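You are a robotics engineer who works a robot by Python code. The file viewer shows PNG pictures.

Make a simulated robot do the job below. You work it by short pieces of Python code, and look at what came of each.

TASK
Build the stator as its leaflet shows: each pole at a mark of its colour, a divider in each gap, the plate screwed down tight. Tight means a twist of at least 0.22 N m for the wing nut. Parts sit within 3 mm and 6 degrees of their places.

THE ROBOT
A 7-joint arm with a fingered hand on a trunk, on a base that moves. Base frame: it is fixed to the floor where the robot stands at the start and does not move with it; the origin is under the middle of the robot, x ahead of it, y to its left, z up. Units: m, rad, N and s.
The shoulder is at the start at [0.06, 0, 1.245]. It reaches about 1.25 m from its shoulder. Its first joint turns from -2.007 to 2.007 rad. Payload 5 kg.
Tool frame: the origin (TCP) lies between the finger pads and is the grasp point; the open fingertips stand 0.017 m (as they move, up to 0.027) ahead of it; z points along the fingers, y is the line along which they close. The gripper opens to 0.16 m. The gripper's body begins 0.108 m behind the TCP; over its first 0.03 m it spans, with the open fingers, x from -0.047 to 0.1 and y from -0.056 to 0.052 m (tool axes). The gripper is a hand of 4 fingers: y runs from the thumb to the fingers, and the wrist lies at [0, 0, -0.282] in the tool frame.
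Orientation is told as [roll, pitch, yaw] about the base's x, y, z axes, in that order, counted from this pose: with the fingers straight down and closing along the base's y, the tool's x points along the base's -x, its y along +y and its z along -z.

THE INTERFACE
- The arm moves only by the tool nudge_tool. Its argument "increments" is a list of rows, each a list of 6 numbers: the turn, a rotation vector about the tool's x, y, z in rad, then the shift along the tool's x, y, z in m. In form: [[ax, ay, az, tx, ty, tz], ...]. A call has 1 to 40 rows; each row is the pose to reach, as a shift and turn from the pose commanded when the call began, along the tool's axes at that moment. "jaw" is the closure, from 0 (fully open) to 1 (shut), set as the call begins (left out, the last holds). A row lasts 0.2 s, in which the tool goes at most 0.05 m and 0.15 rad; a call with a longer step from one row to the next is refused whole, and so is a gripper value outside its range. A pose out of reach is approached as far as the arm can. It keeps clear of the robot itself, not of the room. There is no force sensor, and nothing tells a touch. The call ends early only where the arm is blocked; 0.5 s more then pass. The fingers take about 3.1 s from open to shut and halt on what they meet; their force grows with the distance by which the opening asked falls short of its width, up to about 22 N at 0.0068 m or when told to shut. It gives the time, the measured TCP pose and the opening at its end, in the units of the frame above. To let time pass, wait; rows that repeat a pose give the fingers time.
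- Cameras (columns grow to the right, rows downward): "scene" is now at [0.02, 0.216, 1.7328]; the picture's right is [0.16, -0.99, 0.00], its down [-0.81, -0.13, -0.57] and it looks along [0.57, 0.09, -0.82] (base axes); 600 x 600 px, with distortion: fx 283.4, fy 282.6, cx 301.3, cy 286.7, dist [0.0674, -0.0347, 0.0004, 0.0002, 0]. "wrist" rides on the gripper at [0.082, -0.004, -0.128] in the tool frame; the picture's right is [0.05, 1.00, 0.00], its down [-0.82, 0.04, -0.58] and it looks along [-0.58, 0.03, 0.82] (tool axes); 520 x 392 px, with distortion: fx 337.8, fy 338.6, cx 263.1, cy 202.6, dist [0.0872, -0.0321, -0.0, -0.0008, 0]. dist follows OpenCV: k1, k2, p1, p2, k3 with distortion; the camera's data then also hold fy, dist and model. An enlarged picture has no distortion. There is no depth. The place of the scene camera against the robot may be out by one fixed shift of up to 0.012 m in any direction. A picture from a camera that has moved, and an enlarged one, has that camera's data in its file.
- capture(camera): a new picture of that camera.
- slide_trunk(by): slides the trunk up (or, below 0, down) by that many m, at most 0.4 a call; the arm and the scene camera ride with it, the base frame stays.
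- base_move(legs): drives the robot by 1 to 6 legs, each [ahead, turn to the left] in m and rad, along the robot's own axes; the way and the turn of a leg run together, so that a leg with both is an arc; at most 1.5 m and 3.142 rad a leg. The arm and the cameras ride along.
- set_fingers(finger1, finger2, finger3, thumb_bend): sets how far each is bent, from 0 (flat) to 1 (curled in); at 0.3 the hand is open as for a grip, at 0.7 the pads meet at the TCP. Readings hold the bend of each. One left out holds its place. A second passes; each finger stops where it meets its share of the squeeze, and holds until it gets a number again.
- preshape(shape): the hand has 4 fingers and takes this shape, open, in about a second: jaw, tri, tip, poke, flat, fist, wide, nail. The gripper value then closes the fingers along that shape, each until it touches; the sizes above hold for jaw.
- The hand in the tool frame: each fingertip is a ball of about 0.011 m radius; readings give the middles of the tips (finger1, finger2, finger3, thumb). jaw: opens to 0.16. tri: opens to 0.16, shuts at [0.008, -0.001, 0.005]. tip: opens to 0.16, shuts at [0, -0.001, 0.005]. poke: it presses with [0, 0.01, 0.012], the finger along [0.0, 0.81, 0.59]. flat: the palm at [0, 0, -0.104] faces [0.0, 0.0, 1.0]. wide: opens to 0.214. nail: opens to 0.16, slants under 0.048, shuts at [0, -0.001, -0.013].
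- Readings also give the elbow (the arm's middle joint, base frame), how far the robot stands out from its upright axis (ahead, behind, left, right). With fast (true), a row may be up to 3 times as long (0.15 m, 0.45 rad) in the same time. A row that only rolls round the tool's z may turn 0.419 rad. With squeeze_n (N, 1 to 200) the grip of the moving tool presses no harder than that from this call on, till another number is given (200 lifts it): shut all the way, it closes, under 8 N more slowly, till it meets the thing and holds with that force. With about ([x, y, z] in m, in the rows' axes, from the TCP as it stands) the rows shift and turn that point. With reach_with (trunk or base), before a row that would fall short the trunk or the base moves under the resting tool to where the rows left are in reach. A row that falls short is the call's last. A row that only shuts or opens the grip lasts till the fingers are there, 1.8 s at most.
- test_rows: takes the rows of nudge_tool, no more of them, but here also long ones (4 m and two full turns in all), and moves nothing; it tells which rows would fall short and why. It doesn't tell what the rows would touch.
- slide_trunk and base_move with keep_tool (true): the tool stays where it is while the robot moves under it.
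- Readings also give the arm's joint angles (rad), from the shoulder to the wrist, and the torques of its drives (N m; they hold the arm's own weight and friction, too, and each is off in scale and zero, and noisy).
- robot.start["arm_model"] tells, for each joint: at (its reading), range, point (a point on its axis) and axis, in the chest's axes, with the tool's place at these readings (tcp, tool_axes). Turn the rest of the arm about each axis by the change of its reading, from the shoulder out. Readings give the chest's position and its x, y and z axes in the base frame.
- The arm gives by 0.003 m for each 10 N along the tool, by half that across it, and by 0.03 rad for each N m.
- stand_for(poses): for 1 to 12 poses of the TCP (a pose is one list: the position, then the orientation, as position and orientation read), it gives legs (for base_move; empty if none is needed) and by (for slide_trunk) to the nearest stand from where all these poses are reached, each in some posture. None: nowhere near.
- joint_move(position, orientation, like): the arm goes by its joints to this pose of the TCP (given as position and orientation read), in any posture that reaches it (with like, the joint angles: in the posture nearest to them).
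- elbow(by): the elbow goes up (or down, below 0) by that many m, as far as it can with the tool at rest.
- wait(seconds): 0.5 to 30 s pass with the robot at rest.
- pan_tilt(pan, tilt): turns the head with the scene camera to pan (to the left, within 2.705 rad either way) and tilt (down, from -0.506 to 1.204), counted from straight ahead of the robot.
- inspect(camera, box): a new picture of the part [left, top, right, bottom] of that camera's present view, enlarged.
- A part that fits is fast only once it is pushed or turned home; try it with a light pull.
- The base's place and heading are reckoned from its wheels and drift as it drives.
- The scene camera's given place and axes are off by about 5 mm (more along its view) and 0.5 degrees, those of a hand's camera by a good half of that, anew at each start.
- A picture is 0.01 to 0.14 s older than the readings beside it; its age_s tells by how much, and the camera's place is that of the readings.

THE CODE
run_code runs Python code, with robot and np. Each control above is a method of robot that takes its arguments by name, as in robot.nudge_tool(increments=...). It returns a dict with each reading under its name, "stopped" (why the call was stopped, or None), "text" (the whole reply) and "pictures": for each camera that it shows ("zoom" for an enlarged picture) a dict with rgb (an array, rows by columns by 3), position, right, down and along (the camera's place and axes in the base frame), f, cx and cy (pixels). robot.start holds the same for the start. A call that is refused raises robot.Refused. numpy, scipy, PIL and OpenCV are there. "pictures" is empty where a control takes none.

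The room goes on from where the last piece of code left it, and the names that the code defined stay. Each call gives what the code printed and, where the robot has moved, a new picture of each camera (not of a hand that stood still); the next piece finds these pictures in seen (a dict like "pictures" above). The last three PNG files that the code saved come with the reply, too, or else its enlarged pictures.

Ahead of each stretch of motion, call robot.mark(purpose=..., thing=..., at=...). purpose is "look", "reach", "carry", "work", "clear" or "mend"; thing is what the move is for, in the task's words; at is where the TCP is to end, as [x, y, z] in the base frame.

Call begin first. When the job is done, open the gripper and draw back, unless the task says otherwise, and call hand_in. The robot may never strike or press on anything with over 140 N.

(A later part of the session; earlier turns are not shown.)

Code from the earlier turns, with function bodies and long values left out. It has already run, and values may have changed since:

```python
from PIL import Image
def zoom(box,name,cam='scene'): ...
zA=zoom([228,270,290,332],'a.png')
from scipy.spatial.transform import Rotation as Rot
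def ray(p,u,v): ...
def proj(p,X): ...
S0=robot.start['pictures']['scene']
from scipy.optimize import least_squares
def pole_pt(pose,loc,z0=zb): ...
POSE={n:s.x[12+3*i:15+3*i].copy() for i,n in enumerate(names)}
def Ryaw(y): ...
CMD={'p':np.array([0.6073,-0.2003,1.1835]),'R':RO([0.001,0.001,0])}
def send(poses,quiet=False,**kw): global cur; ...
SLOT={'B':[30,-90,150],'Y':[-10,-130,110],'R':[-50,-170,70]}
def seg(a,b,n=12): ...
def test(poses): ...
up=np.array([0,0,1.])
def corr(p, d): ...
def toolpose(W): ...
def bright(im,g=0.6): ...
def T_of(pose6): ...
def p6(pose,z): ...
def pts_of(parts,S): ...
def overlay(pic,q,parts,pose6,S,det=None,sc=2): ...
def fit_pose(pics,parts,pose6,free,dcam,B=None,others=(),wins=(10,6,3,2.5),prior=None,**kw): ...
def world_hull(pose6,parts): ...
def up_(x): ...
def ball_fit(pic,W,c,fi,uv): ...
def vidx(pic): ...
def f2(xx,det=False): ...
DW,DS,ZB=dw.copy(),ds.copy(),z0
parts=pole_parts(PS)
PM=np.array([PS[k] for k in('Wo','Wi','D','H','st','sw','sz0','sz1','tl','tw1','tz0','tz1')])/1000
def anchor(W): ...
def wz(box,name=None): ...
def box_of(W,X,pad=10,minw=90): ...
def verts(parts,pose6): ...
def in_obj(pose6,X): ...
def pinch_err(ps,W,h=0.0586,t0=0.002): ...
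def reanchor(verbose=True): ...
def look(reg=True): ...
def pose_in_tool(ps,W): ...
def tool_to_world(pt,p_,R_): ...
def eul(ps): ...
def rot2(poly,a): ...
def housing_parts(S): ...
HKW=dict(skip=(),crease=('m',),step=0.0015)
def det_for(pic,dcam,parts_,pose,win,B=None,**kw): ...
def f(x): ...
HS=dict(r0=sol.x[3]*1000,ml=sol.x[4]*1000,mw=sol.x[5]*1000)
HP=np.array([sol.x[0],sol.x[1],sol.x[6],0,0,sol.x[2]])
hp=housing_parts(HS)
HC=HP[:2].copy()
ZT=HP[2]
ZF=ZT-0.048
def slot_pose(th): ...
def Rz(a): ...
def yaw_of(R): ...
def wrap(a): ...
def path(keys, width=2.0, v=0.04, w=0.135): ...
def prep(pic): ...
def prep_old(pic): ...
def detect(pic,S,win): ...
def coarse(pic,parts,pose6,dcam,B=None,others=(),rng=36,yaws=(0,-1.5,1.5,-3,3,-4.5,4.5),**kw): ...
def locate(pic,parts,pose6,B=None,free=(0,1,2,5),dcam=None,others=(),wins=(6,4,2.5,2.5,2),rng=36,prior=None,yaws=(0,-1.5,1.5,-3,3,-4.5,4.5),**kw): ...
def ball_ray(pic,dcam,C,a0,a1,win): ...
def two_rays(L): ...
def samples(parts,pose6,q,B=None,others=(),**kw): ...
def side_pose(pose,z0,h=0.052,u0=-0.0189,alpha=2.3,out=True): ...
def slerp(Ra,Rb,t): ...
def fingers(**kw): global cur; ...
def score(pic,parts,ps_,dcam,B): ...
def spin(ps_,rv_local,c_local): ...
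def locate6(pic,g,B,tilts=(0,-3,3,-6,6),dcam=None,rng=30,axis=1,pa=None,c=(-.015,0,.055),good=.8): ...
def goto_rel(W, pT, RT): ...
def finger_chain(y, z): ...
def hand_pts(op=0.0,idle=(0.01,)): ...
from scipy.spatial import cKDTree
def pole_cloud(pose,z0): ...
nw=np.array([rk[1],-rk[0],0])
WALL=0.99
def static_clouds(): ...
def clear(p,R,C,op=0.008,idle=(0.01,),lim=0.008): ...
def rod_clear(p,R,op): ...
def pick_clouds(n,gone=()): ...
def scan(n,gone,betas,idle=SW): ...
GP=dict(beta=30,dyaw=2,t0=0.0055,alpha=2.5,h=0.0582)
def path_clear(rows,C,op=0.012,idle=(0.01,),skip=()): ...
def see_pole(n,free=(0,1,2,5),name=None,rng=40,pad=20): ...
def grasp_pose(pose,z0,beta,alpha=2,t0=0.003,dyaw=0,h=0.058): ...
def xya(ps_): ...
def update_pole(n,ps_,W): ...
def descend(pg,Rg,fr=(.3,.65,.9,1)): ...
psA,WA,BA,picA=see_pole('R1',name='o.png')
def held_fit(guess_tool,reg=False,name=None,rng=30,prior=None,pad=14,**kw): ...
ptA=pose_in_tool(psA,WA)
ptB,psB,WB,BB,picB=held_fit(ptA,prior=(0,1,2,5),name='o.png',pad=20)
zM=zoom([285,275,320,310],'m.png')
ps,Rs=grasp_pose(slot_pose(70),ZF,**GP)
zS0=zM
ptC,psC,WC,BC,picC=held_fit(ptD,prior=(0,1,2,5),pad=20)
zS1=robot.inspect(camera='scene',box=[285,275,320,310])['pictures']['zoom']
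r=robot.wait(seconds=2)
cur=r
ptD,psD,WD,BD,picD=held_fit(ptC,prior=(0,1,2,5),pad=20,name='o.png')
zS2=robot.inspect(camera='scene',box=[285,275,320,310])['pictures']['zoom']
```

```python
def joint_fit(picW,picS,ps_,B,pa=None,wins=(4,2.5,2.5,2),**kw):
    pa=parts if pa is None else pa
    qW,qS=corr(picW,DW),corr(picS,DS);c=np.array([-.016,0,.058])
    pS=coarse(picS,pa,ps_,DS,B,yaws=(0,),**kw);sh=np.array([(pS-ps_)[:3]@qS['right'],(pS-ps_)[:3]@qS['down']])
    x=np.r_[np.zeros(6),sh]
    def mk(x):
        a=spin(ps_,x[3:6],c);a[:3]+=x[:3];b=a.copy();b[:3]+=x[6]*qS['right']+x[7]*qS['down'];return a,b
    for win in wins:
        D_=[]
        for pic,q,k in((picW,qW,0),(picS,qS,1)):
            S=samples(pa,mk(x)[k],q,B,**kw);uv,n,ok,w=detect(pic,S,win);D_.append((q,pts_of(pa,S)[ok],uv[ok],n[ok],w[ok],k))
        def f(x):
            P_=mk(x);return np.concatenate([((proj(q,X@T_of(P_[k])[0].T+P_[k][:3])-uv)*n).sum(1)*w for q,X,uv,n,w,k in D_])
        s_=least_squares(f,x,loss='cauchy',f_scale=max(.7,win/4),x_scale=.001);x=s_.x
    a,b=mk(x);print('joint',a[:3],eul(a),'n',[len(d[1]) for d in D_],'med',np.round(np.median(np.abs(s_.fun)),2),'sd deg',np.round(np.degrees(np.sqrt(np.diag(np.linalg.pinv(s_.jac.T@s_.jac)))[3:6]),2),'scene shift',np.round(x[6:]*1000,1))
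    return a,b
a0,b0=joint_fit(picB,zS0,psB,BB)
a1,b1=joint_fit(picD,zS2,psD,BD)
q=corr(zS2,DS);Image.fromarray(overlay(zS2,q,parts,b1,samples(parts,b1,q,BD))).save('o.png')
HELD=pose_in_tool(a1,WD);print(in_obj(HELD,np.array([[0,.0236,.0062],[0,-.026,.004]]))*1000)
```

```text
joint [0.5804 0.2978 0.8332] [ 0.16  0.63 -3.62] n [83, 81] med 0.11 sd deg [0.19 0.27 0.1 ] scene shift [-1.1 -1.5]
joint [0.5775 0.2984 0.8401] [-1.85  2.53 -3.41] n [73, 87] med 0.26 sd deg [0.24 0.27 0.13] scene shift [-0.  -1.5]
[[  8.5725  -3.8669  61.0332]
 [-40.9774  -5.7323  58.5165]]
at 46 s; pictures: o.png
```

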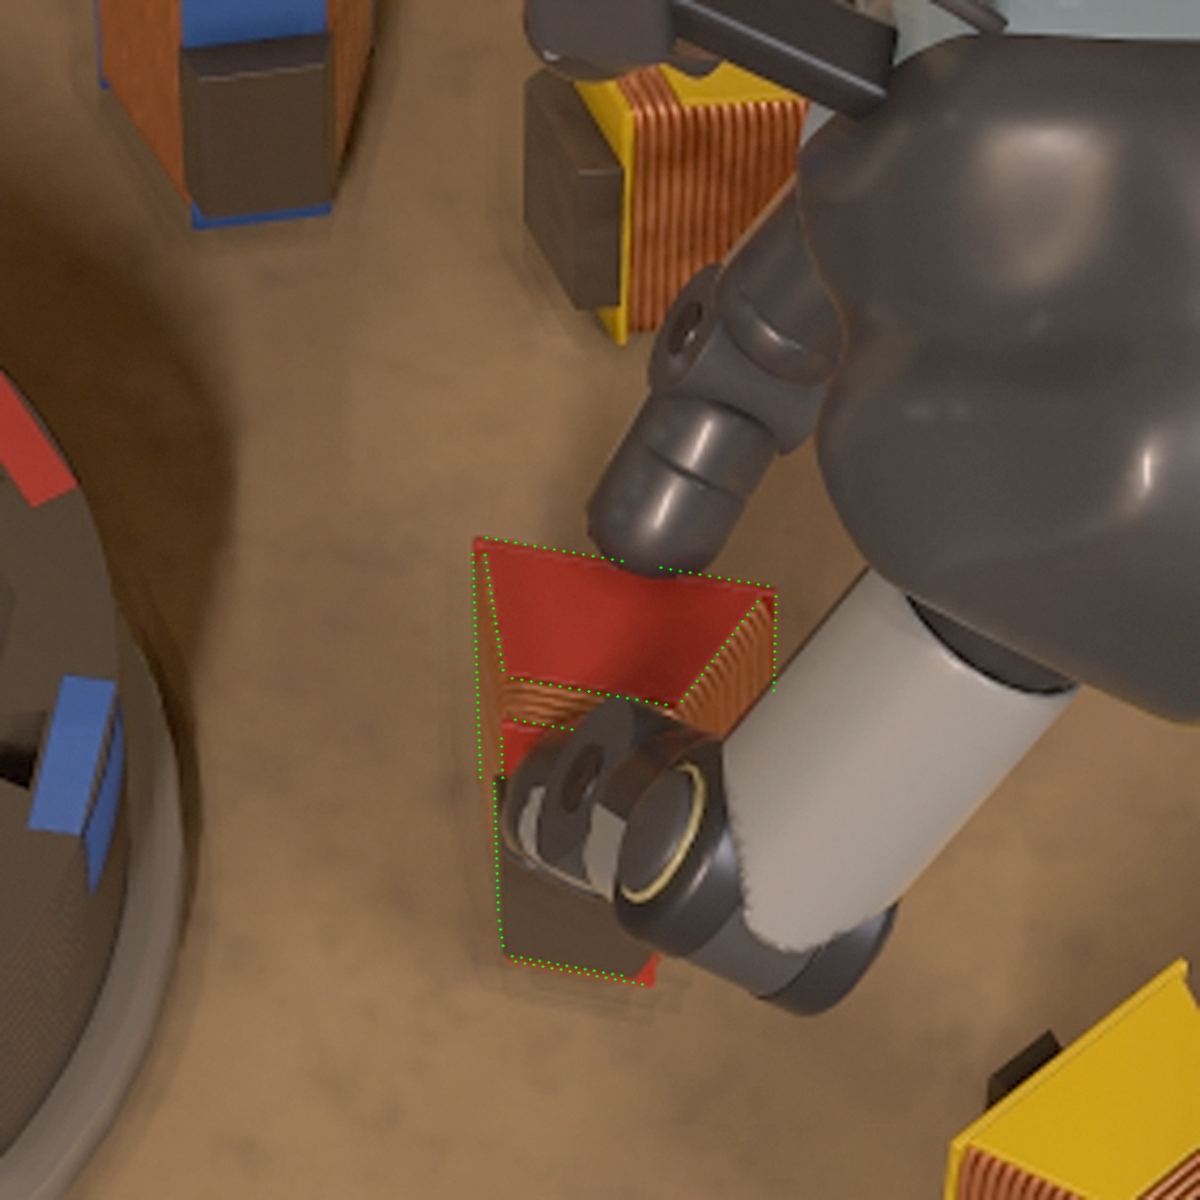

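```python
def tool_for(ps_,held):
    R,t=T_of(ps_);Rh,th=T_of(held);Rt=R@Rh.T;return t-Rt@th,Rt
def held_clear(rows,held,C,cloud=None):
    T={n:cKDTree(c) for n,c in C.items()};Rh,th=T_of(held);worst={}
    L=(np.vstack([pole_cloud([0,0,0],0),pole_cloud([0,0,0],0)[:156]-[0,0,PM[3]]]) if cloud is None else cloud)@Rh.T+th
    for i,(p,R) in enumerate(rows):
        for n in C:
            d=T[n].query(L@R.T+p)[0].min()-(.004 if n=='rod' else 0)
            if d<.012 and (n not in worst or d*1000<worst[n][0]): worst[n]=(round(float(d*1000),1),i)
    return worst
reanchor(False)
HELD=pose_in_tool(spin(a1,np.radians([0.3,-0.5,0]),[-.016,0,.058]),WD)
now=tool_to_world(HELD,CMD['p'],CMD['R']);print(now[:3],eul(now))
sp=slot_pose(70);zc=ZB+0.074
keys=[(CMD['p']+up*(zc-now[2]),CMD['R'],.018),
      (*tool_for(p6([HC[0]+.088,HC[1]-.03,np.radians(28)],zc),HELD),.024),
      (*tool_for(p6([sp[0]+.004,sp[1]-.003,sp[2]],zc),HELD),.022),
      (*tool_for(p6(sp,ZT+.006),HELD),.01)]
rows=path(keys,width=3,w=.09);C=pick_clouds('R1')
print(len(rows),test(rows),path_clear(rows,C,op=0,idle=(.26,)),held_clear(rows,HELD,C))
```

```text
[0.5785 0.2974 0.8407] [-1.68  2.08 -3.26]
23 every row is in reach {} {'hous': (6.6, 22)}
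at 46 s; pictures: scene, wrist
```

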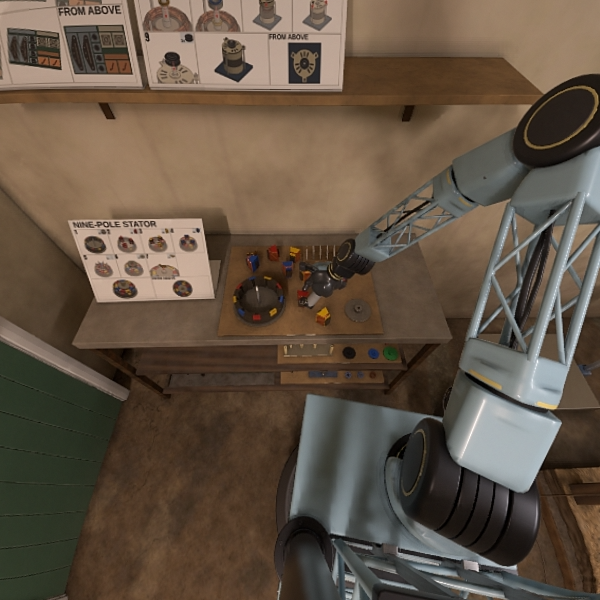

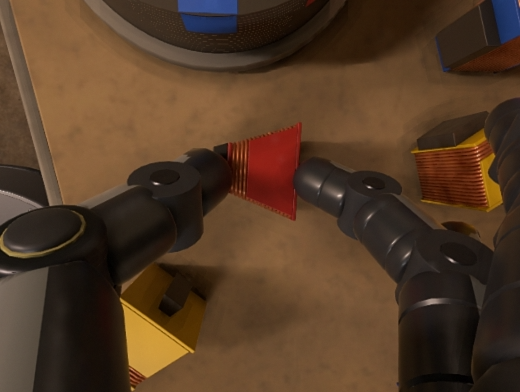

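```python
robot.mark(purpose='carry',thing='red pole',at=list(map(float,tool_for(p6(sp,ZF),HELD)[0])))
r=send(rows);print(r['bend'])
```

```text
t 51.3 stop None pos [0.5672, 0.5061, 0.9619] ori [  5.33  31.51 -16.56] open 0.0001 
 meas-cmd mm [ 0.8 -0.3  0.2] rot deg [ 0.03  0.15 -0.37] 
 tips [0.0007, 0.0069, 0.0055] [-0.0006, -0.0105, 0.004] q [-0.089, 1.148, 0.876, 1.447, -0.321, 1.056, -0.393] tau [0.79, -43.91, 13.12, -7.82, 0.93, 0.22, 0.09] elbow [0.5213, 0.0769, 1.4219] chest z 1.2433
[0.27, 0.71, 0.27, 0.7]
at 51 s; pictures: scene, wrist
```

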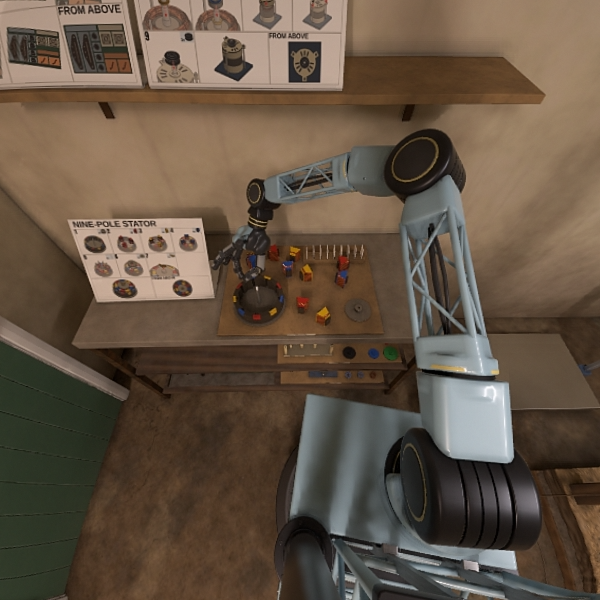

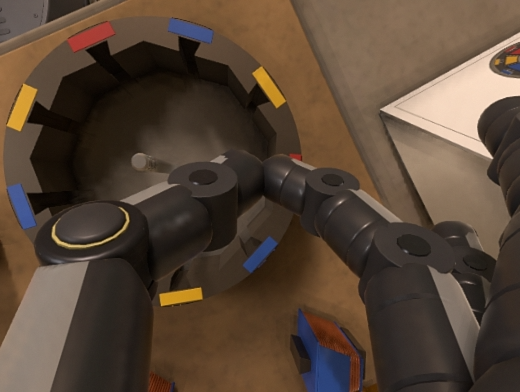

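```python
zM=zoom([280,280,330,330],'m.png');zN=zoom([215,225,390,345],'n.png')
WH,BH=look();curH=cur
wh=[wz(b) for b in([0,0,160,121],[140,0,310,128],[0,100,170,228],[140,220,310,348],[200,110,330,208])]
Image.fromarray(np.vstack([np.hstack([bright(wh[0]['rgb']),bright(wh[1]['rgb'])]),np.hstack([bright(wh[2]['rgb']),bright(wh[4]['rgb'])])])).save('o.png')
```

```text
at 51 s; pictures: m.png, n.png, o.png
```

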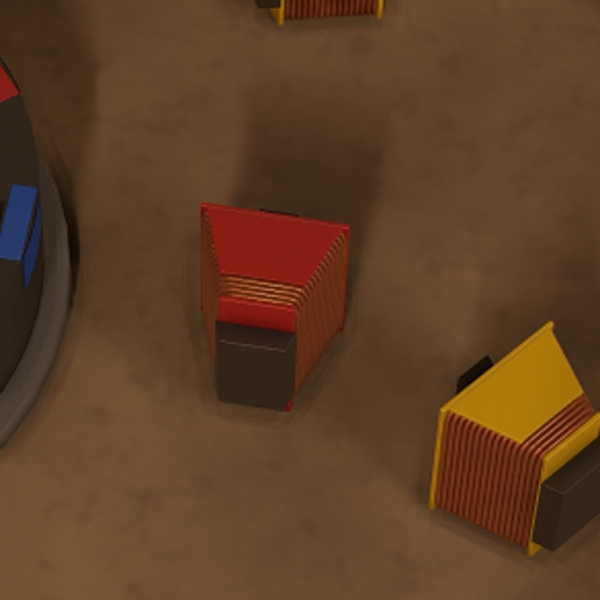

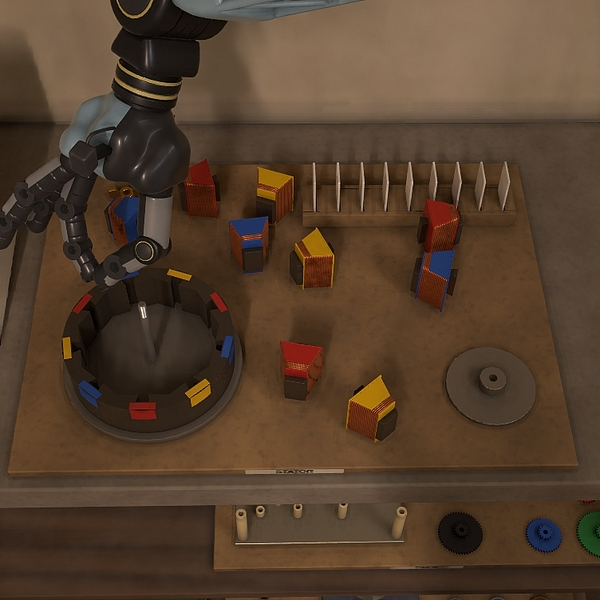

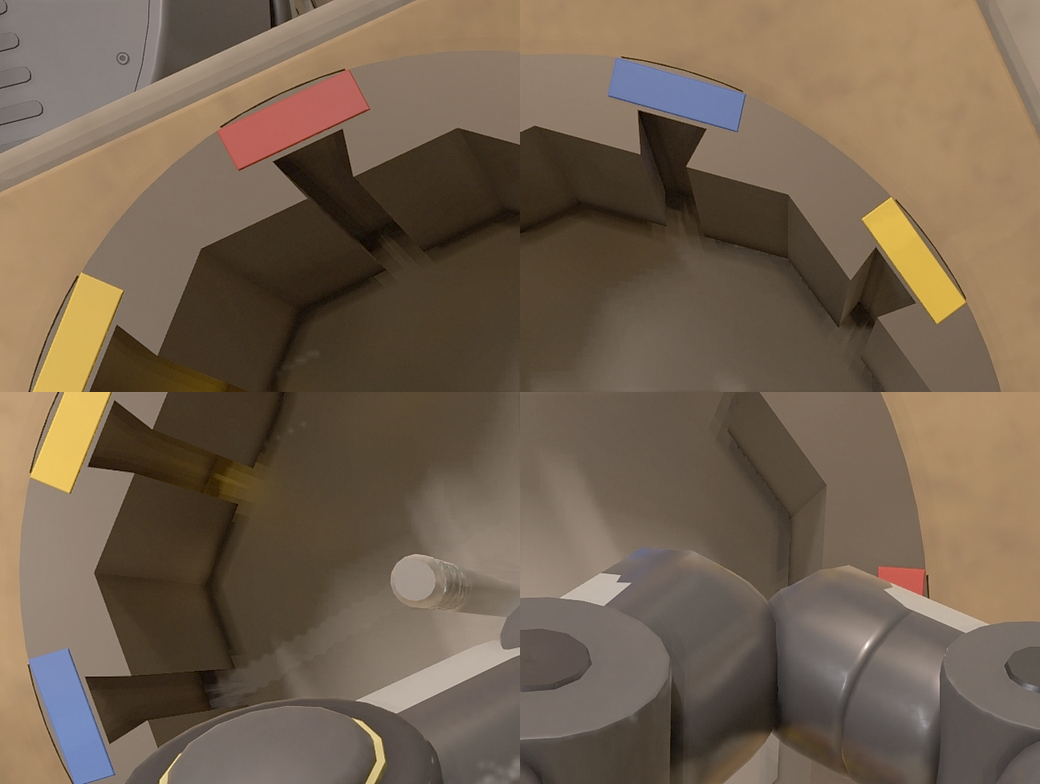

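```python
def fit_housing(pics,W,B,g,free=(0,1,2,5),held=None,wins=(10,6,3,2.5,2)):
    oth=[] if held is None else world_hull(held,parts)
    return fit_pose(pics,hp,g,list(free),DW,B,oth,wins=wins,**HKW)
BH2=BH.copy();BH2[:,3]+=.004
h1,info=fit_housing(wh,WH,BH2,HP,wins=(16,10,6,3,2.5,2));print(h1,eul(h1),info,(h1-HP)*1000)
h2,info=fit_housing(wh,WH,BH2,h1,free=(0,1,2,3,4,5),wins=(3,2.5,2));print(h2,eul(h2),info)
# mark sizes and ring radius, with the rim height from before
Dh=[det_for(p,DW,hp,h2,2.5,BH2,**HKW) for p in wh if len(samples(hp,h2,corr(p,DW),BH2,**HKW))>5]
def f(x):
    pa=housing_parts(dict(r0=HS['r0'],ml=x[6]*1000,mw=x[7]*1000));a=spin(h2,x[3:6],[0,0,0]);a[:3]+=x[:3];R,t=T_of(a)
    return np.concatenate([((proj(q,pts_of(pa,S)@R.T+t)-uv)*n).sum(1)*w for q,S,uv,n,w in Dh])
sol=least_squares(f,np.r_[np.zeros(6),HS['ml']/1000,HS['mw']/1000],loss='cauchy',x_scale=.001);print(sol.x*1000,np.median(np.abs(sol.fun)))
h2=spin(h2,sol.x[3:6],[0,0,0]);h2[:3]+=sol.x[:3];HS['ml'],HS['mw']=sol.x[6]*1000,sol.x[7]*1000;hp=housing_parts(HS)
def on_obj(pic,uv,ps_,z=0.,dcam=None):
    o,d=ray(corr(pic,DW if dcam is None else dcam),*uv);R,t=T_of(ps_);o=R.T@(o-t);d=R.T@d;return o+d*(z-o[2])/d[2]
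def polar(X):
    a=np.arctan2(X[1],X[0]);k=round(np.degrees(a)/40);return np.round((Rz(-np.radians(40*k))@X)[:2]*1000,2),k
for i,uv in[(0,(273,162)),(0,(343,128)),(0,(308,200)),(0,(353,177)),(0,(202,249)),(0,(458,128)),(1,(118,110)),(1,(186,128)),(1,(121,154)),(1,(167,167)),(1,(269,194)),(2,(88,74)),(2,(133,81)),(2,(94,182)),(2,(86,285)),(2,(129,284))]:
    print(i,uv,polar(on_obj(wh[i],uv,h2,-0.0004)))
o,d=ray(corr(wh[2],DW),413,189);R,t=T_of(h2);o=R.T@(o-t);d=R.T@d;s_=-(o[:2]@d[:2])/(d[:2]@d[:2]);print('rod top',(o+d*s_)*1000,'dia',45/wh[2]['f']*s_*1000)
for i,uv in[(0,(300,312)),(1,(59,203)),(1,(267,257)),(2,(212,192))]:
    o,d=ray(corr(wh[i],DW),*uv);o=R.T@(o-t);d=R.T@d;s_=least_squares(lambda s_:np.linalg.norm((o+d*s_)[:2])-.0747,[.27]).x[0];print('floor',(o+d*s_)*1000)
```

```text
[0.5398 0.4537 0.8923 0.     0.     0.5253] [ 0.   0.  30.1] {'n': 365, 'med': 0.12, 'inl': 1.0, 'sd': array([0.02, 0.02, 0.04, 0.38])} [-1.3271 -4.5265  0.8318  0.      0.     -1.5295]
[ 0.5398  0.4537  0.8923 -0.0018  0.0018  0.5259] [-0.07  0.12 30.13] {'n': 334, 'med': 0.1, 'inl': 1.0, 'sd': array([0.04, 0.04, 0.05, 1.07, 1.46, 0.43])}
[-0.0382 -0.0105  0.0273 -0.2698 -1.3817 -0.2321  7.8488 26.2744] 0.0975305000288399
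0 (273, 162) (array([78.68,  6.92]), 4)
0 (343, 128) (array([78.87, -7.13]), 4)
0 (308, 200) (array([70.15,  4.62]), 4)
0 (353, 177) (array([70.43, -4.55]), 4)
0 (202, 249) (array([70.3 , 25.58]), 4)
0 (458, 128) (array([70.45, 25.51]), 3)
1 (118, 110) (array([78.81,  6.79]), 3)
1 (186, 128) (array([78.96, -6.93]), 3)
1 (121, 154) (array([70.57,  4.41]), 3)
1 (167, 167) (array([70.47, -4.93]), 3)
1 (269, 194) (array([70.73, 25.55]), 2)
2 (88, 74) (array([78.75,  6.85]), -4)
2 (133, 81) (array([70.72,  4.75]), -4)
2 (94, 182) (array([ 70.58, -25.33]), -3)
2 (86, 285) (array([78.66, -6.7 ]), -3)
2 (129, 284) (array([70.97, -4.54]), -3)
rod top [ 0.1275 -0.2073 57.7773] dia 7.1547433724829625
floor [-74.6993  -0.3197 -48.1187]
floor [-57.3776  47.832  -46.9829]
floor [-12.8363  73.5888 -46.2501]
floor [-57.3667 -47.845  -51.4625]
at 51 s; pictures: none, as the robot has not moved
```

```python
def sz(box): return robot.inspect(camera='scene',box=[int(b) for b in box])['pictures']['zoom']
SC=robot.capture(camera='scene')['pictures']['scene'];print(SC['position'],SC['along'],S0['position'])
zA3=sz([228,270,290,332])
for z_ in(zA,zA3):
    a,info=locate(z_,hp,HP,None,free=(0,1,5),dcam=DS,yaws=(0,),**HKW);print(a[:2],eul(a),info['n'],info['med'])
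def scene_pole(n,g=None,yaws=(0,-1.5,1.5,-3,3,-4.5,4.5,6,-6),rng=40):
    g=p6(POSE[n],ZB) if g is None else g;SC=robot.capture(camera='scene')['pictures']['scene'];pic=sz(box_of(SC,verts(parts,g),pad=6,minw=45))
    oth=sum([world_hull(p6(POSE[m],ZB),parts) for m in POSE if m!=n],[])
    a,info=locate(pic,parts,g,None,free=(0,1,5),dcam=DS,others=oth,yaws=yaws,rng=rng);sc=score(pic,parts,a,DS,None)
    print(n,a[:2],eul(a),info['n'],info['med'],round(sc,2),'moved',np.round((a[:2]-POSE[n][:2])*1000,1));return a
aR=scene_pole('R1',p6([0.565,0.293,0.0],ZB),rng=60)
for n in('Y1','Y3','B3','B2','R3'): scene_pole(n)
```

```text
[0.0202 0.2163 1.7317] [ 0.5656  0.0907 -0.8197] [0.02   0.216  1.7328]
[0.5411 0.4582] [ 0.    0.   30.19] 264 0.13
[0.5412 0.458 ] [ 0.    0.   30.18] 244 0.12
R1 [0.5563 0.2985] [ 0.    0.   -0.65] 126 0.12 0.59 moved [-24.7  -0.8]
Y1 [0.5157 0.2274] [ 0.    0.   50.99] 131 0.15 0.62 moved [-0.4  2.8]
Y3 [0.6948 0.2928] [  0.   0. -56.] 167 0.19 0.72 moved [-3.2  0.1]
B3 [0.7129 0.384 ] [ 0.    0.   18.15] 147 0.13 0.66 moved [-0.   0.2]
B2 [0.6854 0.1512] [  0.     0.   -94.31] 128 0.15 0.65 moved [ 0.1 -0.2]
R3 [0.7556 0.1814] [  0.    0.  105.7] 127 0.11 0.69 moved [-0.  -0.2]
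at 51 s; pictures: 194_zoom.png, 196_zoom.png, 198_zoom.png
```

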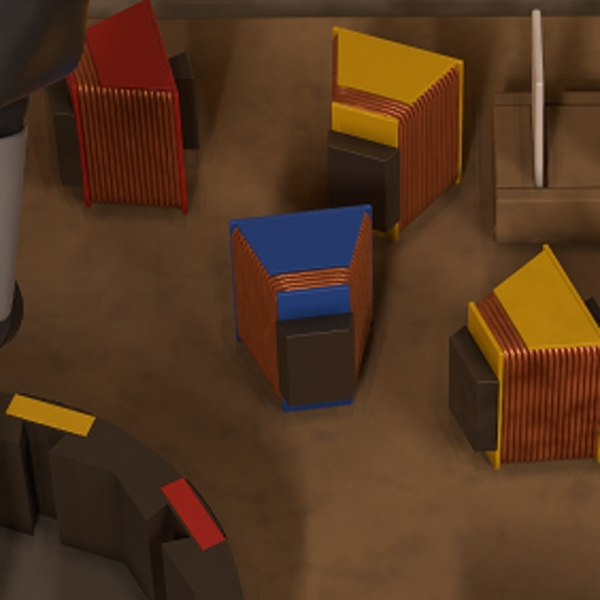

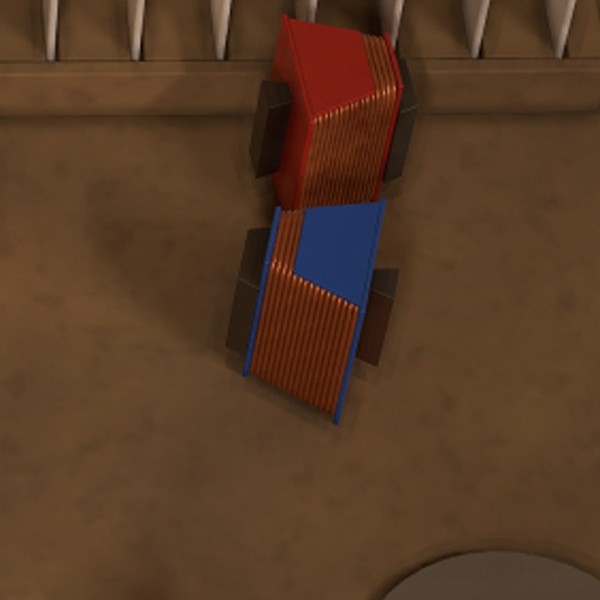

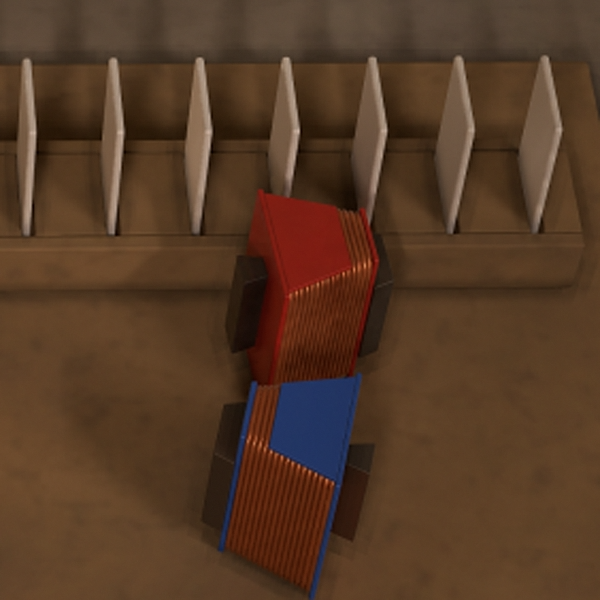

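```python
POSE['R1']=xya(aR)
for n in('Y1','Y3'): POSE[n]=xya(scene_pole(n))
RB=10.5
def half(u): return 22.3+0.344*u+RB/0.9455   # ball centre off the axis when touching a side
def c2_geom(gam,vb=17.):
    g=np.radians(gam)
    def f(x):
        um,vm,a,y1=x;P=lambda X,Y:(um+X*np.cos(g)+Y*np.sin(g),vm-X*np.sin(g)+Y*np.cos(g))
        f2,th,f1=P(0,a),P(0,-a),P(30,y1);return [f2[1]-half(f2[0]),-th[1]-half(th[0]),f1[0]-RB,f1[1]-vb]
    return least_squares(f,[-22,2,27,22]).x
for gam in(6,10,14): print(gam,c2_geom(gam))
# pinch width against yaw with thumb and stop finger fixed: is there a minimum?
um,vm,a,y1=c2_geom(10)
for gam in(0,5,8,10,12,15,20):
    g=np.radians(gam);P=lambda x,X,Y:(x[0]+X*np.cos(g)+Y*np.sin(g),x[1]-X*np.sin(g)+Y*np.cos(g))
    s_=least_squares(lambda x:[P(x,0,x[2])[1]-half(P(x,0,x[2])[0]),-P(x,0,-a)[1]-half(P(x,0,-a)[0]),P(x,30,y1)[0]-RB],[um,vm,a]).x;print(gam,round(s_[2],2),end=' | ')
GAM=10;UM,VM,HA,Y1_=c2_geom(GAM)/1000
def c2_pose(pose,z0,h=0.054,side=1,alpha=3.3,gap=0.0):
    c=pole_pt(pose,[UM+gap,-side*VM,h],z0)[0]
    R=Ryaw(pose[2]+(np.pi+np.radians(GAM) if side>0 else -np.radians(GAM)))@Rot.from_rotvec([np.radians(-alpha),0,0]).as_matrix()
    return c-R@np.array([0,0.0005,0.0058]),R
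def hand_c2(op,side=1):
    o=op*1000/2;H=hand_pts(op)
    def fin(x,y,z):
        ch=[(x,*c) for c in finger_chain(y,z)];return np.vstack([seg(ch[i],ch[i+1],10) for i in range(3)])/1000,.0115
    H['f2']=fin(0,27+o,7);H['thumb']=(np.vstack([seg(a,b) for a,b in zip([(0,-26-o,4),(0,-38-.8*o,-19),(0,-62-.45*o,-55)],[(0,-38-.8*o,-19),(0,-62-.45*o,-55),(0,-47,-104)])])/1000,.0128)
    H['f1'],H['f3']=(fin(30,22,6.5),fin(-30,127,-16.5)) if side>0 else (fin(30,127,-16.5),fin(-30,22,6.5))
    return H
def clearH(p,R,C,H,lim=0.008):
    out={};T={n:cKDTree(c) for n,c in C.items()}
    for k,(P,rad) in H.items():
        Q=P@R.T+p
        for n in C:
            d=T[n].query(Q)[0].min()-rad-(0.004 if n=='rod' else 0)
            if d<lim: out[k+'/'+n]=round(float(d*1000),1)
        d=(WALL-Q@nw).min()-rad
        if d<0.03: out[k+'/wall']=round(float(d*1000),1)
    return out
print()
for side in(1,-1):
    print('side',side)
    for n in['R1','R2','R3','Y1','Y2','Y3','B1','B2','B3']: print(' ',n,clearH(*c2_pose(POSE[n],ZB,side=side),pick_clouds(n),hand_c2(.009,side)))
    for c in 'RYB':
        for th in SLOT[c]:
            C=static_clouds()
            for m in POSE:
                if 'RYB'.index(m[0])>='RYB'.index(c) and m!='R1': C[m]=pole_cloud(POSE[m],ZB)
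            print(' ',c,th,clearH(*c2_pose(slot_pose(th),ZF+(.005 if c=='R' else .017),side=side),C,hand_c2(.009,side)))
```

```text
Y1 [0.5157 0.2274] [ 0.    0.   51.09] 129 0.15 0.64 moved [-0.4  2.8]
Y3 [0.6948 0.2928] [  0.     0.   -56.08] 163 0.2 0.73 moved [-3.3  0.1]
6 [-21.353    0.9422  26.2034  19.2994]
10 [-22.6865   1.5529  25.996   20.9752]
14 [-24.1201   2.1535  25.8766  22.7809]
0 27.4 | 5 26.43 | 8 26.1 | 10 26.0 | 12 25.98 | 15 26.16 | 20 27.03 | 
side 1
  R1 {}
  R2 {}
  R3 {'f2/div': -9.5, 'f1/div': -6.5}
  Y1 {}
  Y2 {'f2/div': -3.4, 'f1/div': -1.3}
  Y3 {}
  B1 {}
  B2 {}
  B3 {}
  R -50 {'f2/hous': 6.7, 'f1/hous': 0.1}
  R -170 {'f2/hous': 6.7, 'f1/hous': 0.1}
  R 70 {'f2/hous': 6.7, 'f1/hous': 0.1}
  Y -10 {}
  Y -130 {}
  Y 110 {}
  B 30 {}
  B -90 {}
  B 150 {}
side -1
  R1 {}
  R2 {'f1/wall': 19.0}
  R3 {'thumb/div': -1.0, 'f2/B2': 5.7}
  Y1 {}
  Y2 {'thumb/div': 7.7}
  Y3 {}
  B1 {}
  B2 {'f1/div': 2.4}
  B3 {}
  R -50 {'f2/hous': 6.7, 'f3/hous': 0.2}
  R -170 {'f2/hous': 6.7, 'f3/hous': 0.2}
  R 70 {'f2/hous': 6.7, 'f3/hous': 0.2}
  Y -10 {}
  Y -130 {}
  Y 110 {}
  B 30 {}
  B -90 {}
  B 150 {}
at 51 s; pictures: 200_zoom.png, 202_zoom.png
```

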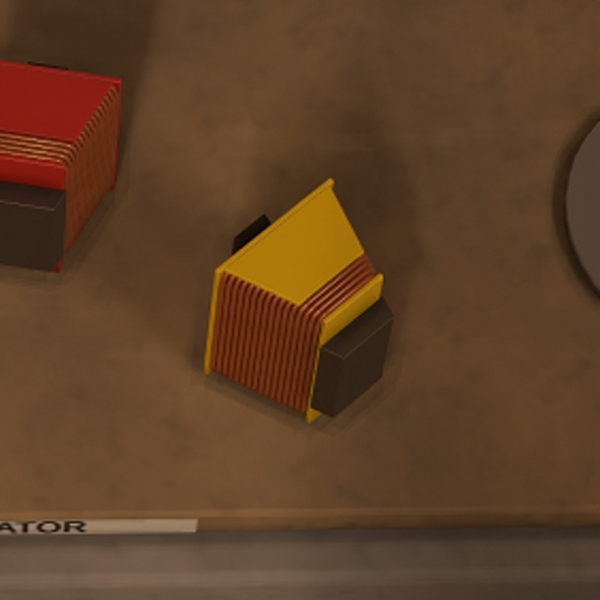

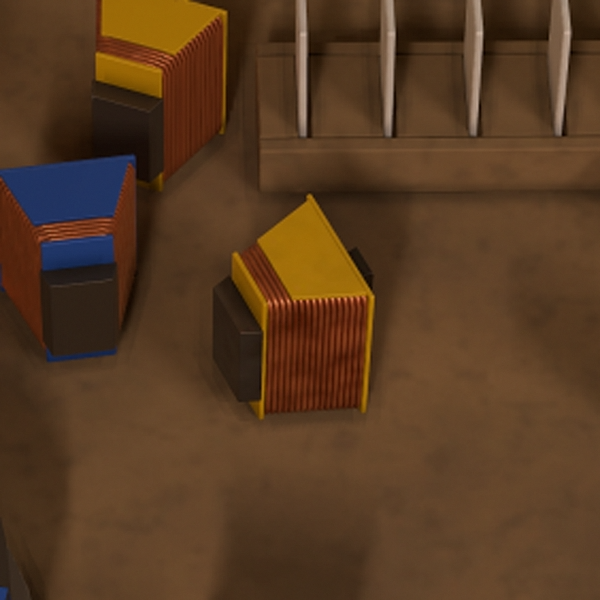

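```python
def path_clearH(rows,C,H,lim=.008):
    worst={}
    for i,(p,R) in enumerate(rows):
        for k,v in clearH(p,R,C,H,lim).items():
            if k not in worst or v<worst[k][0]: worst[k]=(v,i)
    return worst
reanchor(False)
pg,Rg=c2_pose(POSE['R1'],ZB,gap=.0015)
mid=np.array([0.575,0.40,0.975])
rows=path([(mid,Ryaw(np.radians(-95))),(pg+.045*up,Rg),(pg+.022*up,Rg,.018)])
C=pick_clouds('R1');C['R1']=pole_cloud(POSE['R1'],ZB)
print(len(rows),test(rows),path_clearH(rows,C,hand_c2(.012)))
robot.mark(purpose='mend',thing='red pole',at=list(map(float,pg)))
fingers(finger1=0.649,finger2=0.585,finger3=0.0,thumb_bend=0.615)
```

```text
24 every row is in reach {'thumb/rod': (-3.1, 2)}
t 52.5 bend [0.39, 0.68, 0.07, 0.62] open 0.091 [[0.0302, 0.0719, 0.0115], [0.0005, 0.0163, 0.0051], [-0.0298, 0.1195, -0.0105], [0.0004, -0.0288, 0.0039]]
at 53 s; pictures: scene, wrist
```

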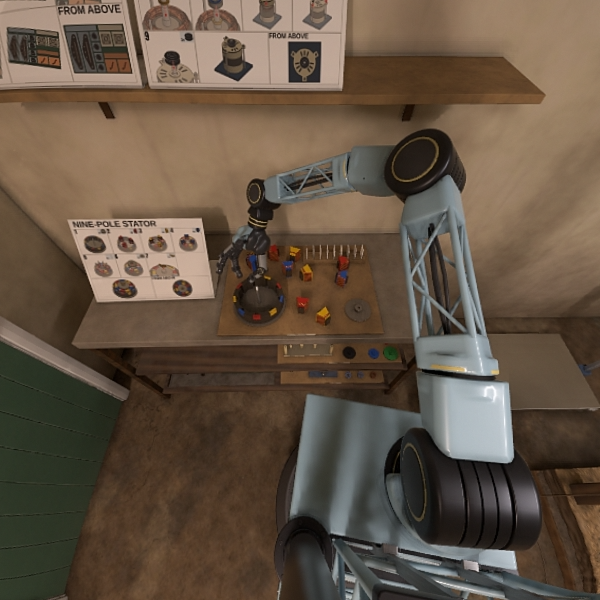

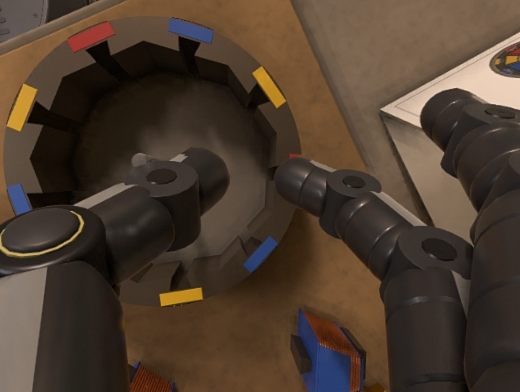

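```python
rows=path([(np.array([0.595,0.46,0.985]),Ryaw(np.radians(-50))),(np.array([0.585,0.37,0.975]),Ryaw(np.radians(-115))),(pg+.045*up,Rg),(pg+.022*up,Rg,.018)])
chk=path_clearH(rows,C,hand_c2(.012));print(len(rows),test(rows),chk)
if not chk: r=send(rows,squeeze_n=12);print(r['bend'],r['fingertips'])
```

```text
25 every row is in reach {'thumb/rod': (6.3, 1)}
at 53 s; pictures: scene, wrist
```

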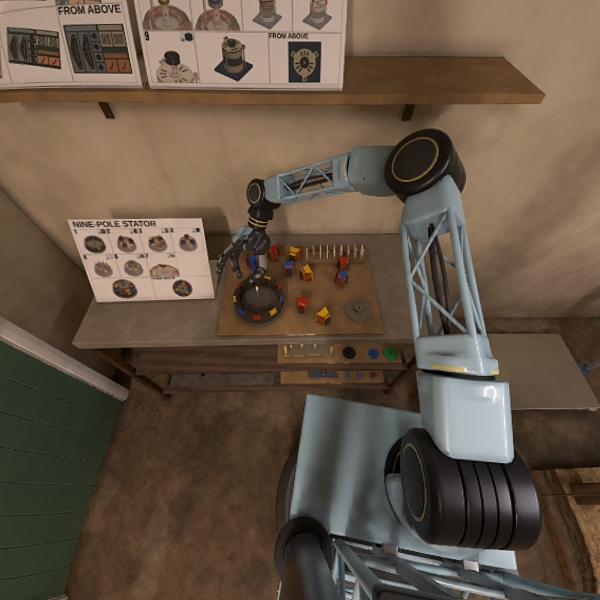

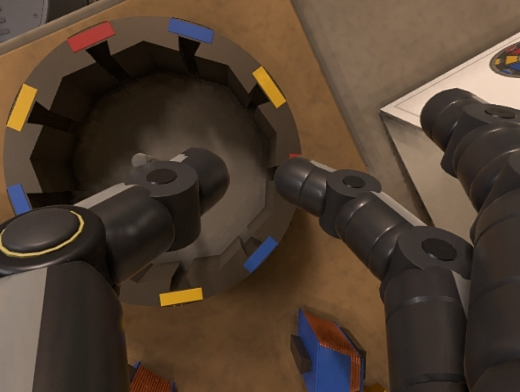

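```python
r=send(rows,squeeze_n=12);print(r['bend'],r['fingertips'])
def see_pole(n,free=(0,1,2,5),name=None,rng=40,pad=16):
    W,B=look();p_,R_=toolpose(W);g=p6(POSE[n],ZB);g[:3]+=p_-CMD['p']
    pic=wz(box_of(W,verts(parts,g),pad=pad));oth=sum([world_hull(p6(POSE[m],ZB),parts) for m in POSE if m!=n],[])
    ps_,info=locate(pic,parts,g,B,free=free,rng=rng,others=oth);info['score']=round(score(pic,parts,ps_,DW,B),2)
    print(n,ps_[:3],eul(ps_),info['n'],info['med'],info['score'],'\n tips',np.round(in_obj(pose_in_tool(ps_,W),tips_now())*1000,1).tolist())
    if name: q=corr(pic,DW);Image.fromarray(overlay(pic,q,parts,ps_,samples(parts,ps_,q,B,oth))).save(name)
    return ps_,W,B,pic
def tips_now():
    t=np.array(cur['fingertips']);t[:,0]=[.03,0,-.03,0];return t
def finger_balls(W,c):
    p_,R_=toolpose(W);t=np.array(c['fingertips'])*1000;B=[]
    o=-t[3][1]-37.7;chs=[([(0,*t[3][1:]),(0,-46.6-.8*o,-18.7),(0,-67-.45*o,-56),(0,-47,-104)],[13.5,16.5,19,17])]
    for i,x in enumerate((30,0,-30)): chs.append(([(x,*k) for k in finger_chain(*t[i][1:])],[12,16,17,15]))
    for ch,rr in chs:
        for i in range(3):
            for s_ in np.linspace(0,1,8): B.append([*(p_+R_@(np.array(ch[i])*(1-s_)+np.array(ch[i+1])*s_)/1000),(rr[i]*(1-s_)+rr[i+1]*s_)/1000])
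    return np.array(B)
psA,WA,BA,picA=see_pole('R1',name='o.png')
```

```text
t 58.1 stop None pos [0.5361, 0.2988, 0.9161] ori [   3.38    0.   -170.74] open 0.0458 
 meas-cmd mm [1.1 0.8 1. ] rot deg [-0.08 -0.01 -0.1 ] 
 tips [0.0003, 0.0333, 0.0056] [-0.0004, -0.0318, 0.004] q [-0.684, 0.686, -0.119, 2.059, 0.059, 0.424, 1.948] tau [0.0, -34.48, -1.42, -7.46, -0.09, 0.17, 0.17] elbow [0.3352, 0.2175, 1.6054] chest z 1.2448
[0.64, 0.58, 0.01, 0.61] [[0.0312, 0.0229, 0.0065], [0.0003, 0.0333, 0.0056], [-0.0299, 0.1238, -0.0142], [-0.0004, -0.0318, 0.004]]
R1 [0.5578 0.3003 0.8331] [ 0.    0.   -1.02] 132 0.25 0.69 
 tips [[11.0, -19.6, 76.2], [-16.7, -35.2, 77.7], [-30.2, -128.3, 102.7], [-28.4, 28.9, 75.5]]
at 58 s; pictures: scene, wrist, o.png
```

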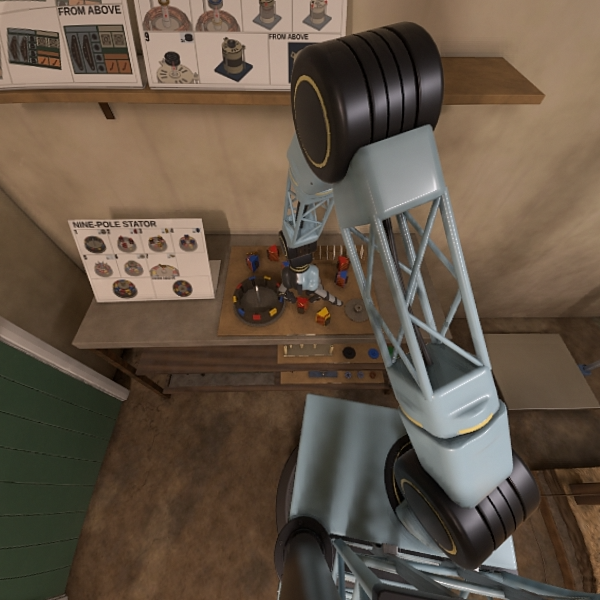

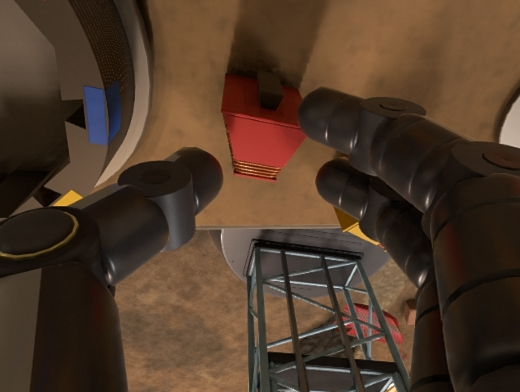

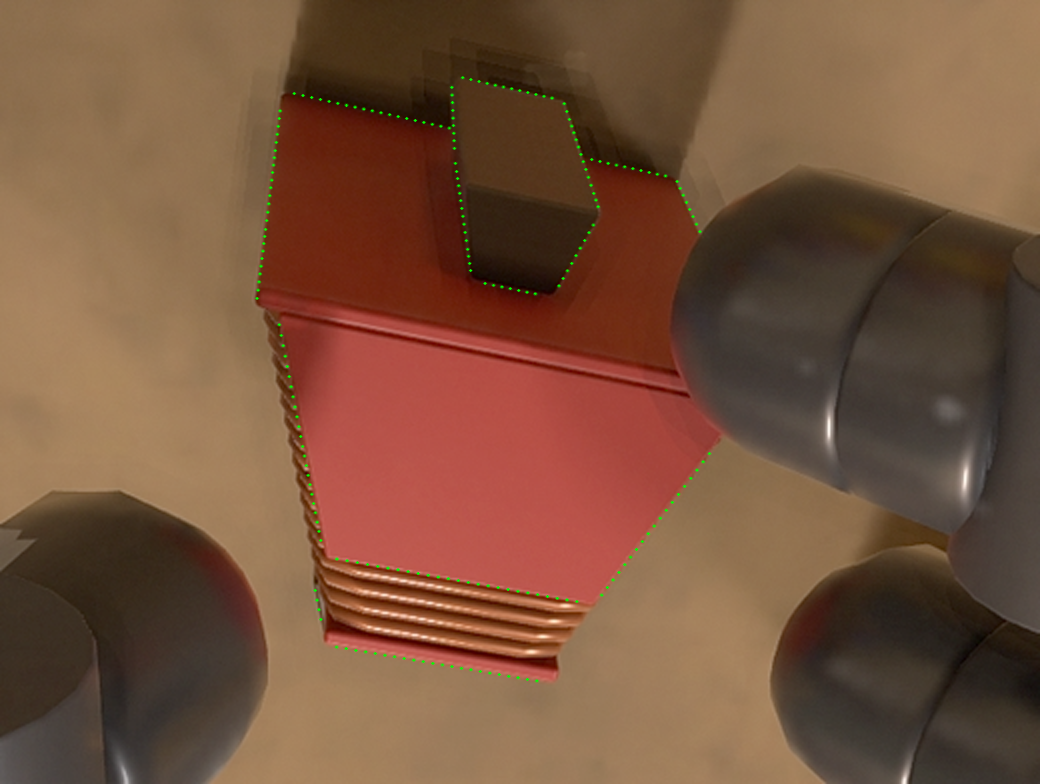

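```python
update_pole('R1',psA,WA)
pg,Rg=goto_rel(WA,*c2_pose(xya(psA),psA[2],gap=.0006))
robot.mark(purpose='mend',thing='red pole',at=list(map(float,pg)))
r=send(descend(pg,Rg))
psA,WA,BA,picA=see_pole('R1',free=(0,1,2,3,4,5),name='o.png')
```

```text
t 59.3 stop None pos [0.5349, 0.3016, 0.8933] ori [   3.32    0.   -171.31] open 0.0458 
 meas-cmd mm [-0.6  2.2 -0.2] rot deg [-0.06 -0.06 -0.32] 
 tips [0.0003, 0.0333, 0.0056] [-0.0004, -0.0318, 0.004] q [-0.688, 0.73, -0.119, 2.051, 0.072, 0.391, 1.951] tau [1.15, -35.2, -0.09, -6.87, -0.24, 0.14, 0.04] elbow [0.3436, 0.2279, 1.5907] chest z 1.2448
R1 [0.5581 0.2986 0.8346] [-0.04  0.3  -1.05] 150 0.15 0.75 
 tips [[9.9, -16.4, 53.7], [-17.9, -31.7, 55.1], [-32.4, -124.6, 80.1], [-28.9, 32.5, 52.7]]
at 59 s; pictures: scene, wrist, o.png
```

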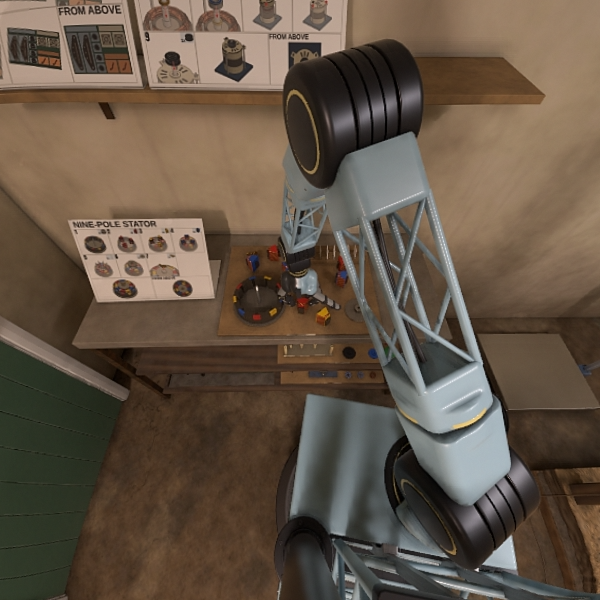

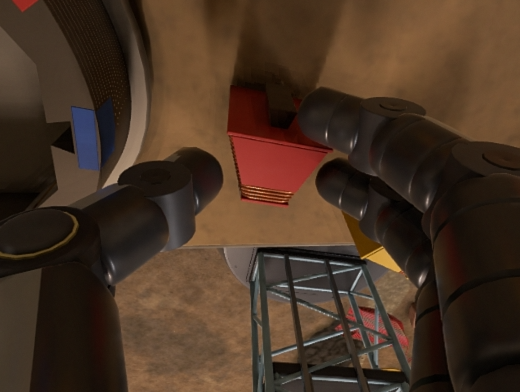

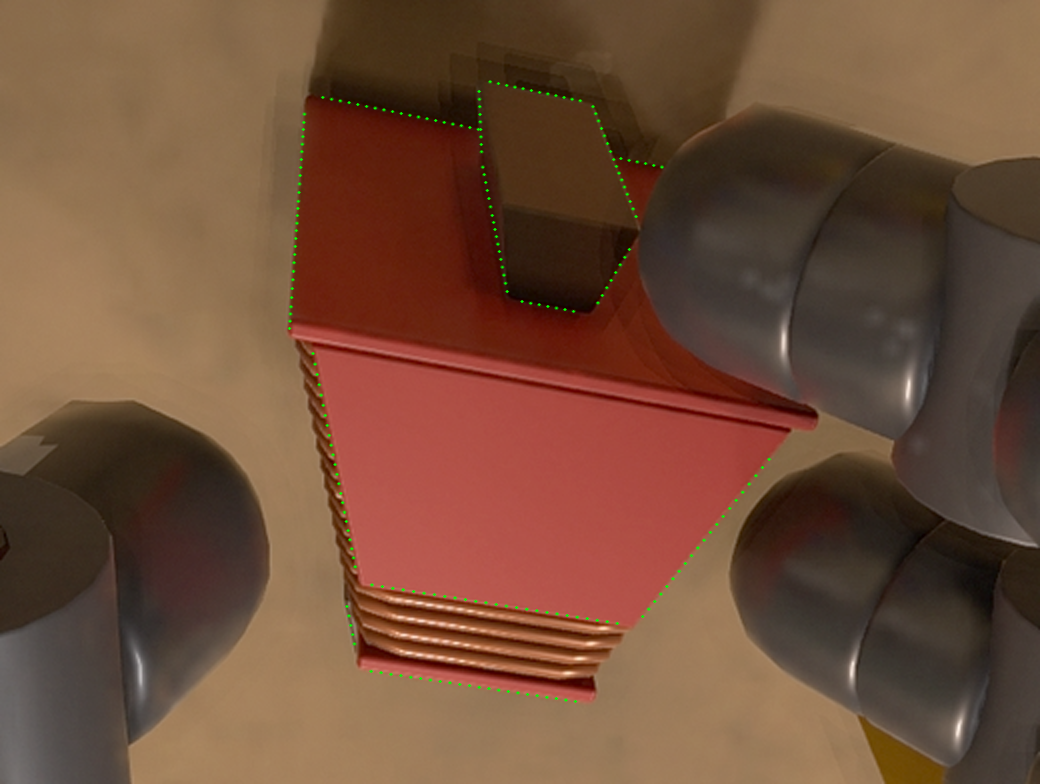

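```python
def held_fit(guess_tool,reg=False,name=None,rng=36,pad=14,**kw):
    W,B=look(reg);g=tool_to_world(guess_tool,*toolpose(W));pic=wz(box_of(W,verts(parts,g),pad=pad))
    kw.setdefault('good',.68);ps_,info=locate6(pic,g,B,rng=rng,**kw);pt=pose_in_tool(ps_,W)
    print('pole',ps_[:3],eul(ps_),info['n'],info['med'],info['score'],'tips',np.round(in_obj(pt,tips_now())*1000,1).tolist())
    if name: q=corr(pic,DW);Image.fromarray(overlay(pic,q,parts,ps_,samples(parts,ps_,q,B))).save(name)
    return pt,ps_,W,B,pic
fingers(finger2=0.8,thumb_bend=0.668)
ptB,psB,WB,BB,picB=held_fit(pose_in_tool(psA,WA),name='o.png',rng=50)
```

```text
t 60.5 bend [0.64, 0.61, 0.01, 0.66] open 0.0373 [[0.0312, 0.0229, 0.0065], [-0.001, 0.0304, 0.0047], [-0.0299, 0.1238, -0.0142], [-0.0001, -0.0199, 0.0037]]
pole [0.559  0.2984 0.8348] [0.25 0.6  2.45] 137 0.13 0.85 tips [[7.7, -16.6, 53.4], [-21.3, -27.3, 55.4], [-41.3, -122.0, 80.1], [-26.8, 22.7, 53.1]]
at 61 s; pictures: scene, wrist, o.png
```

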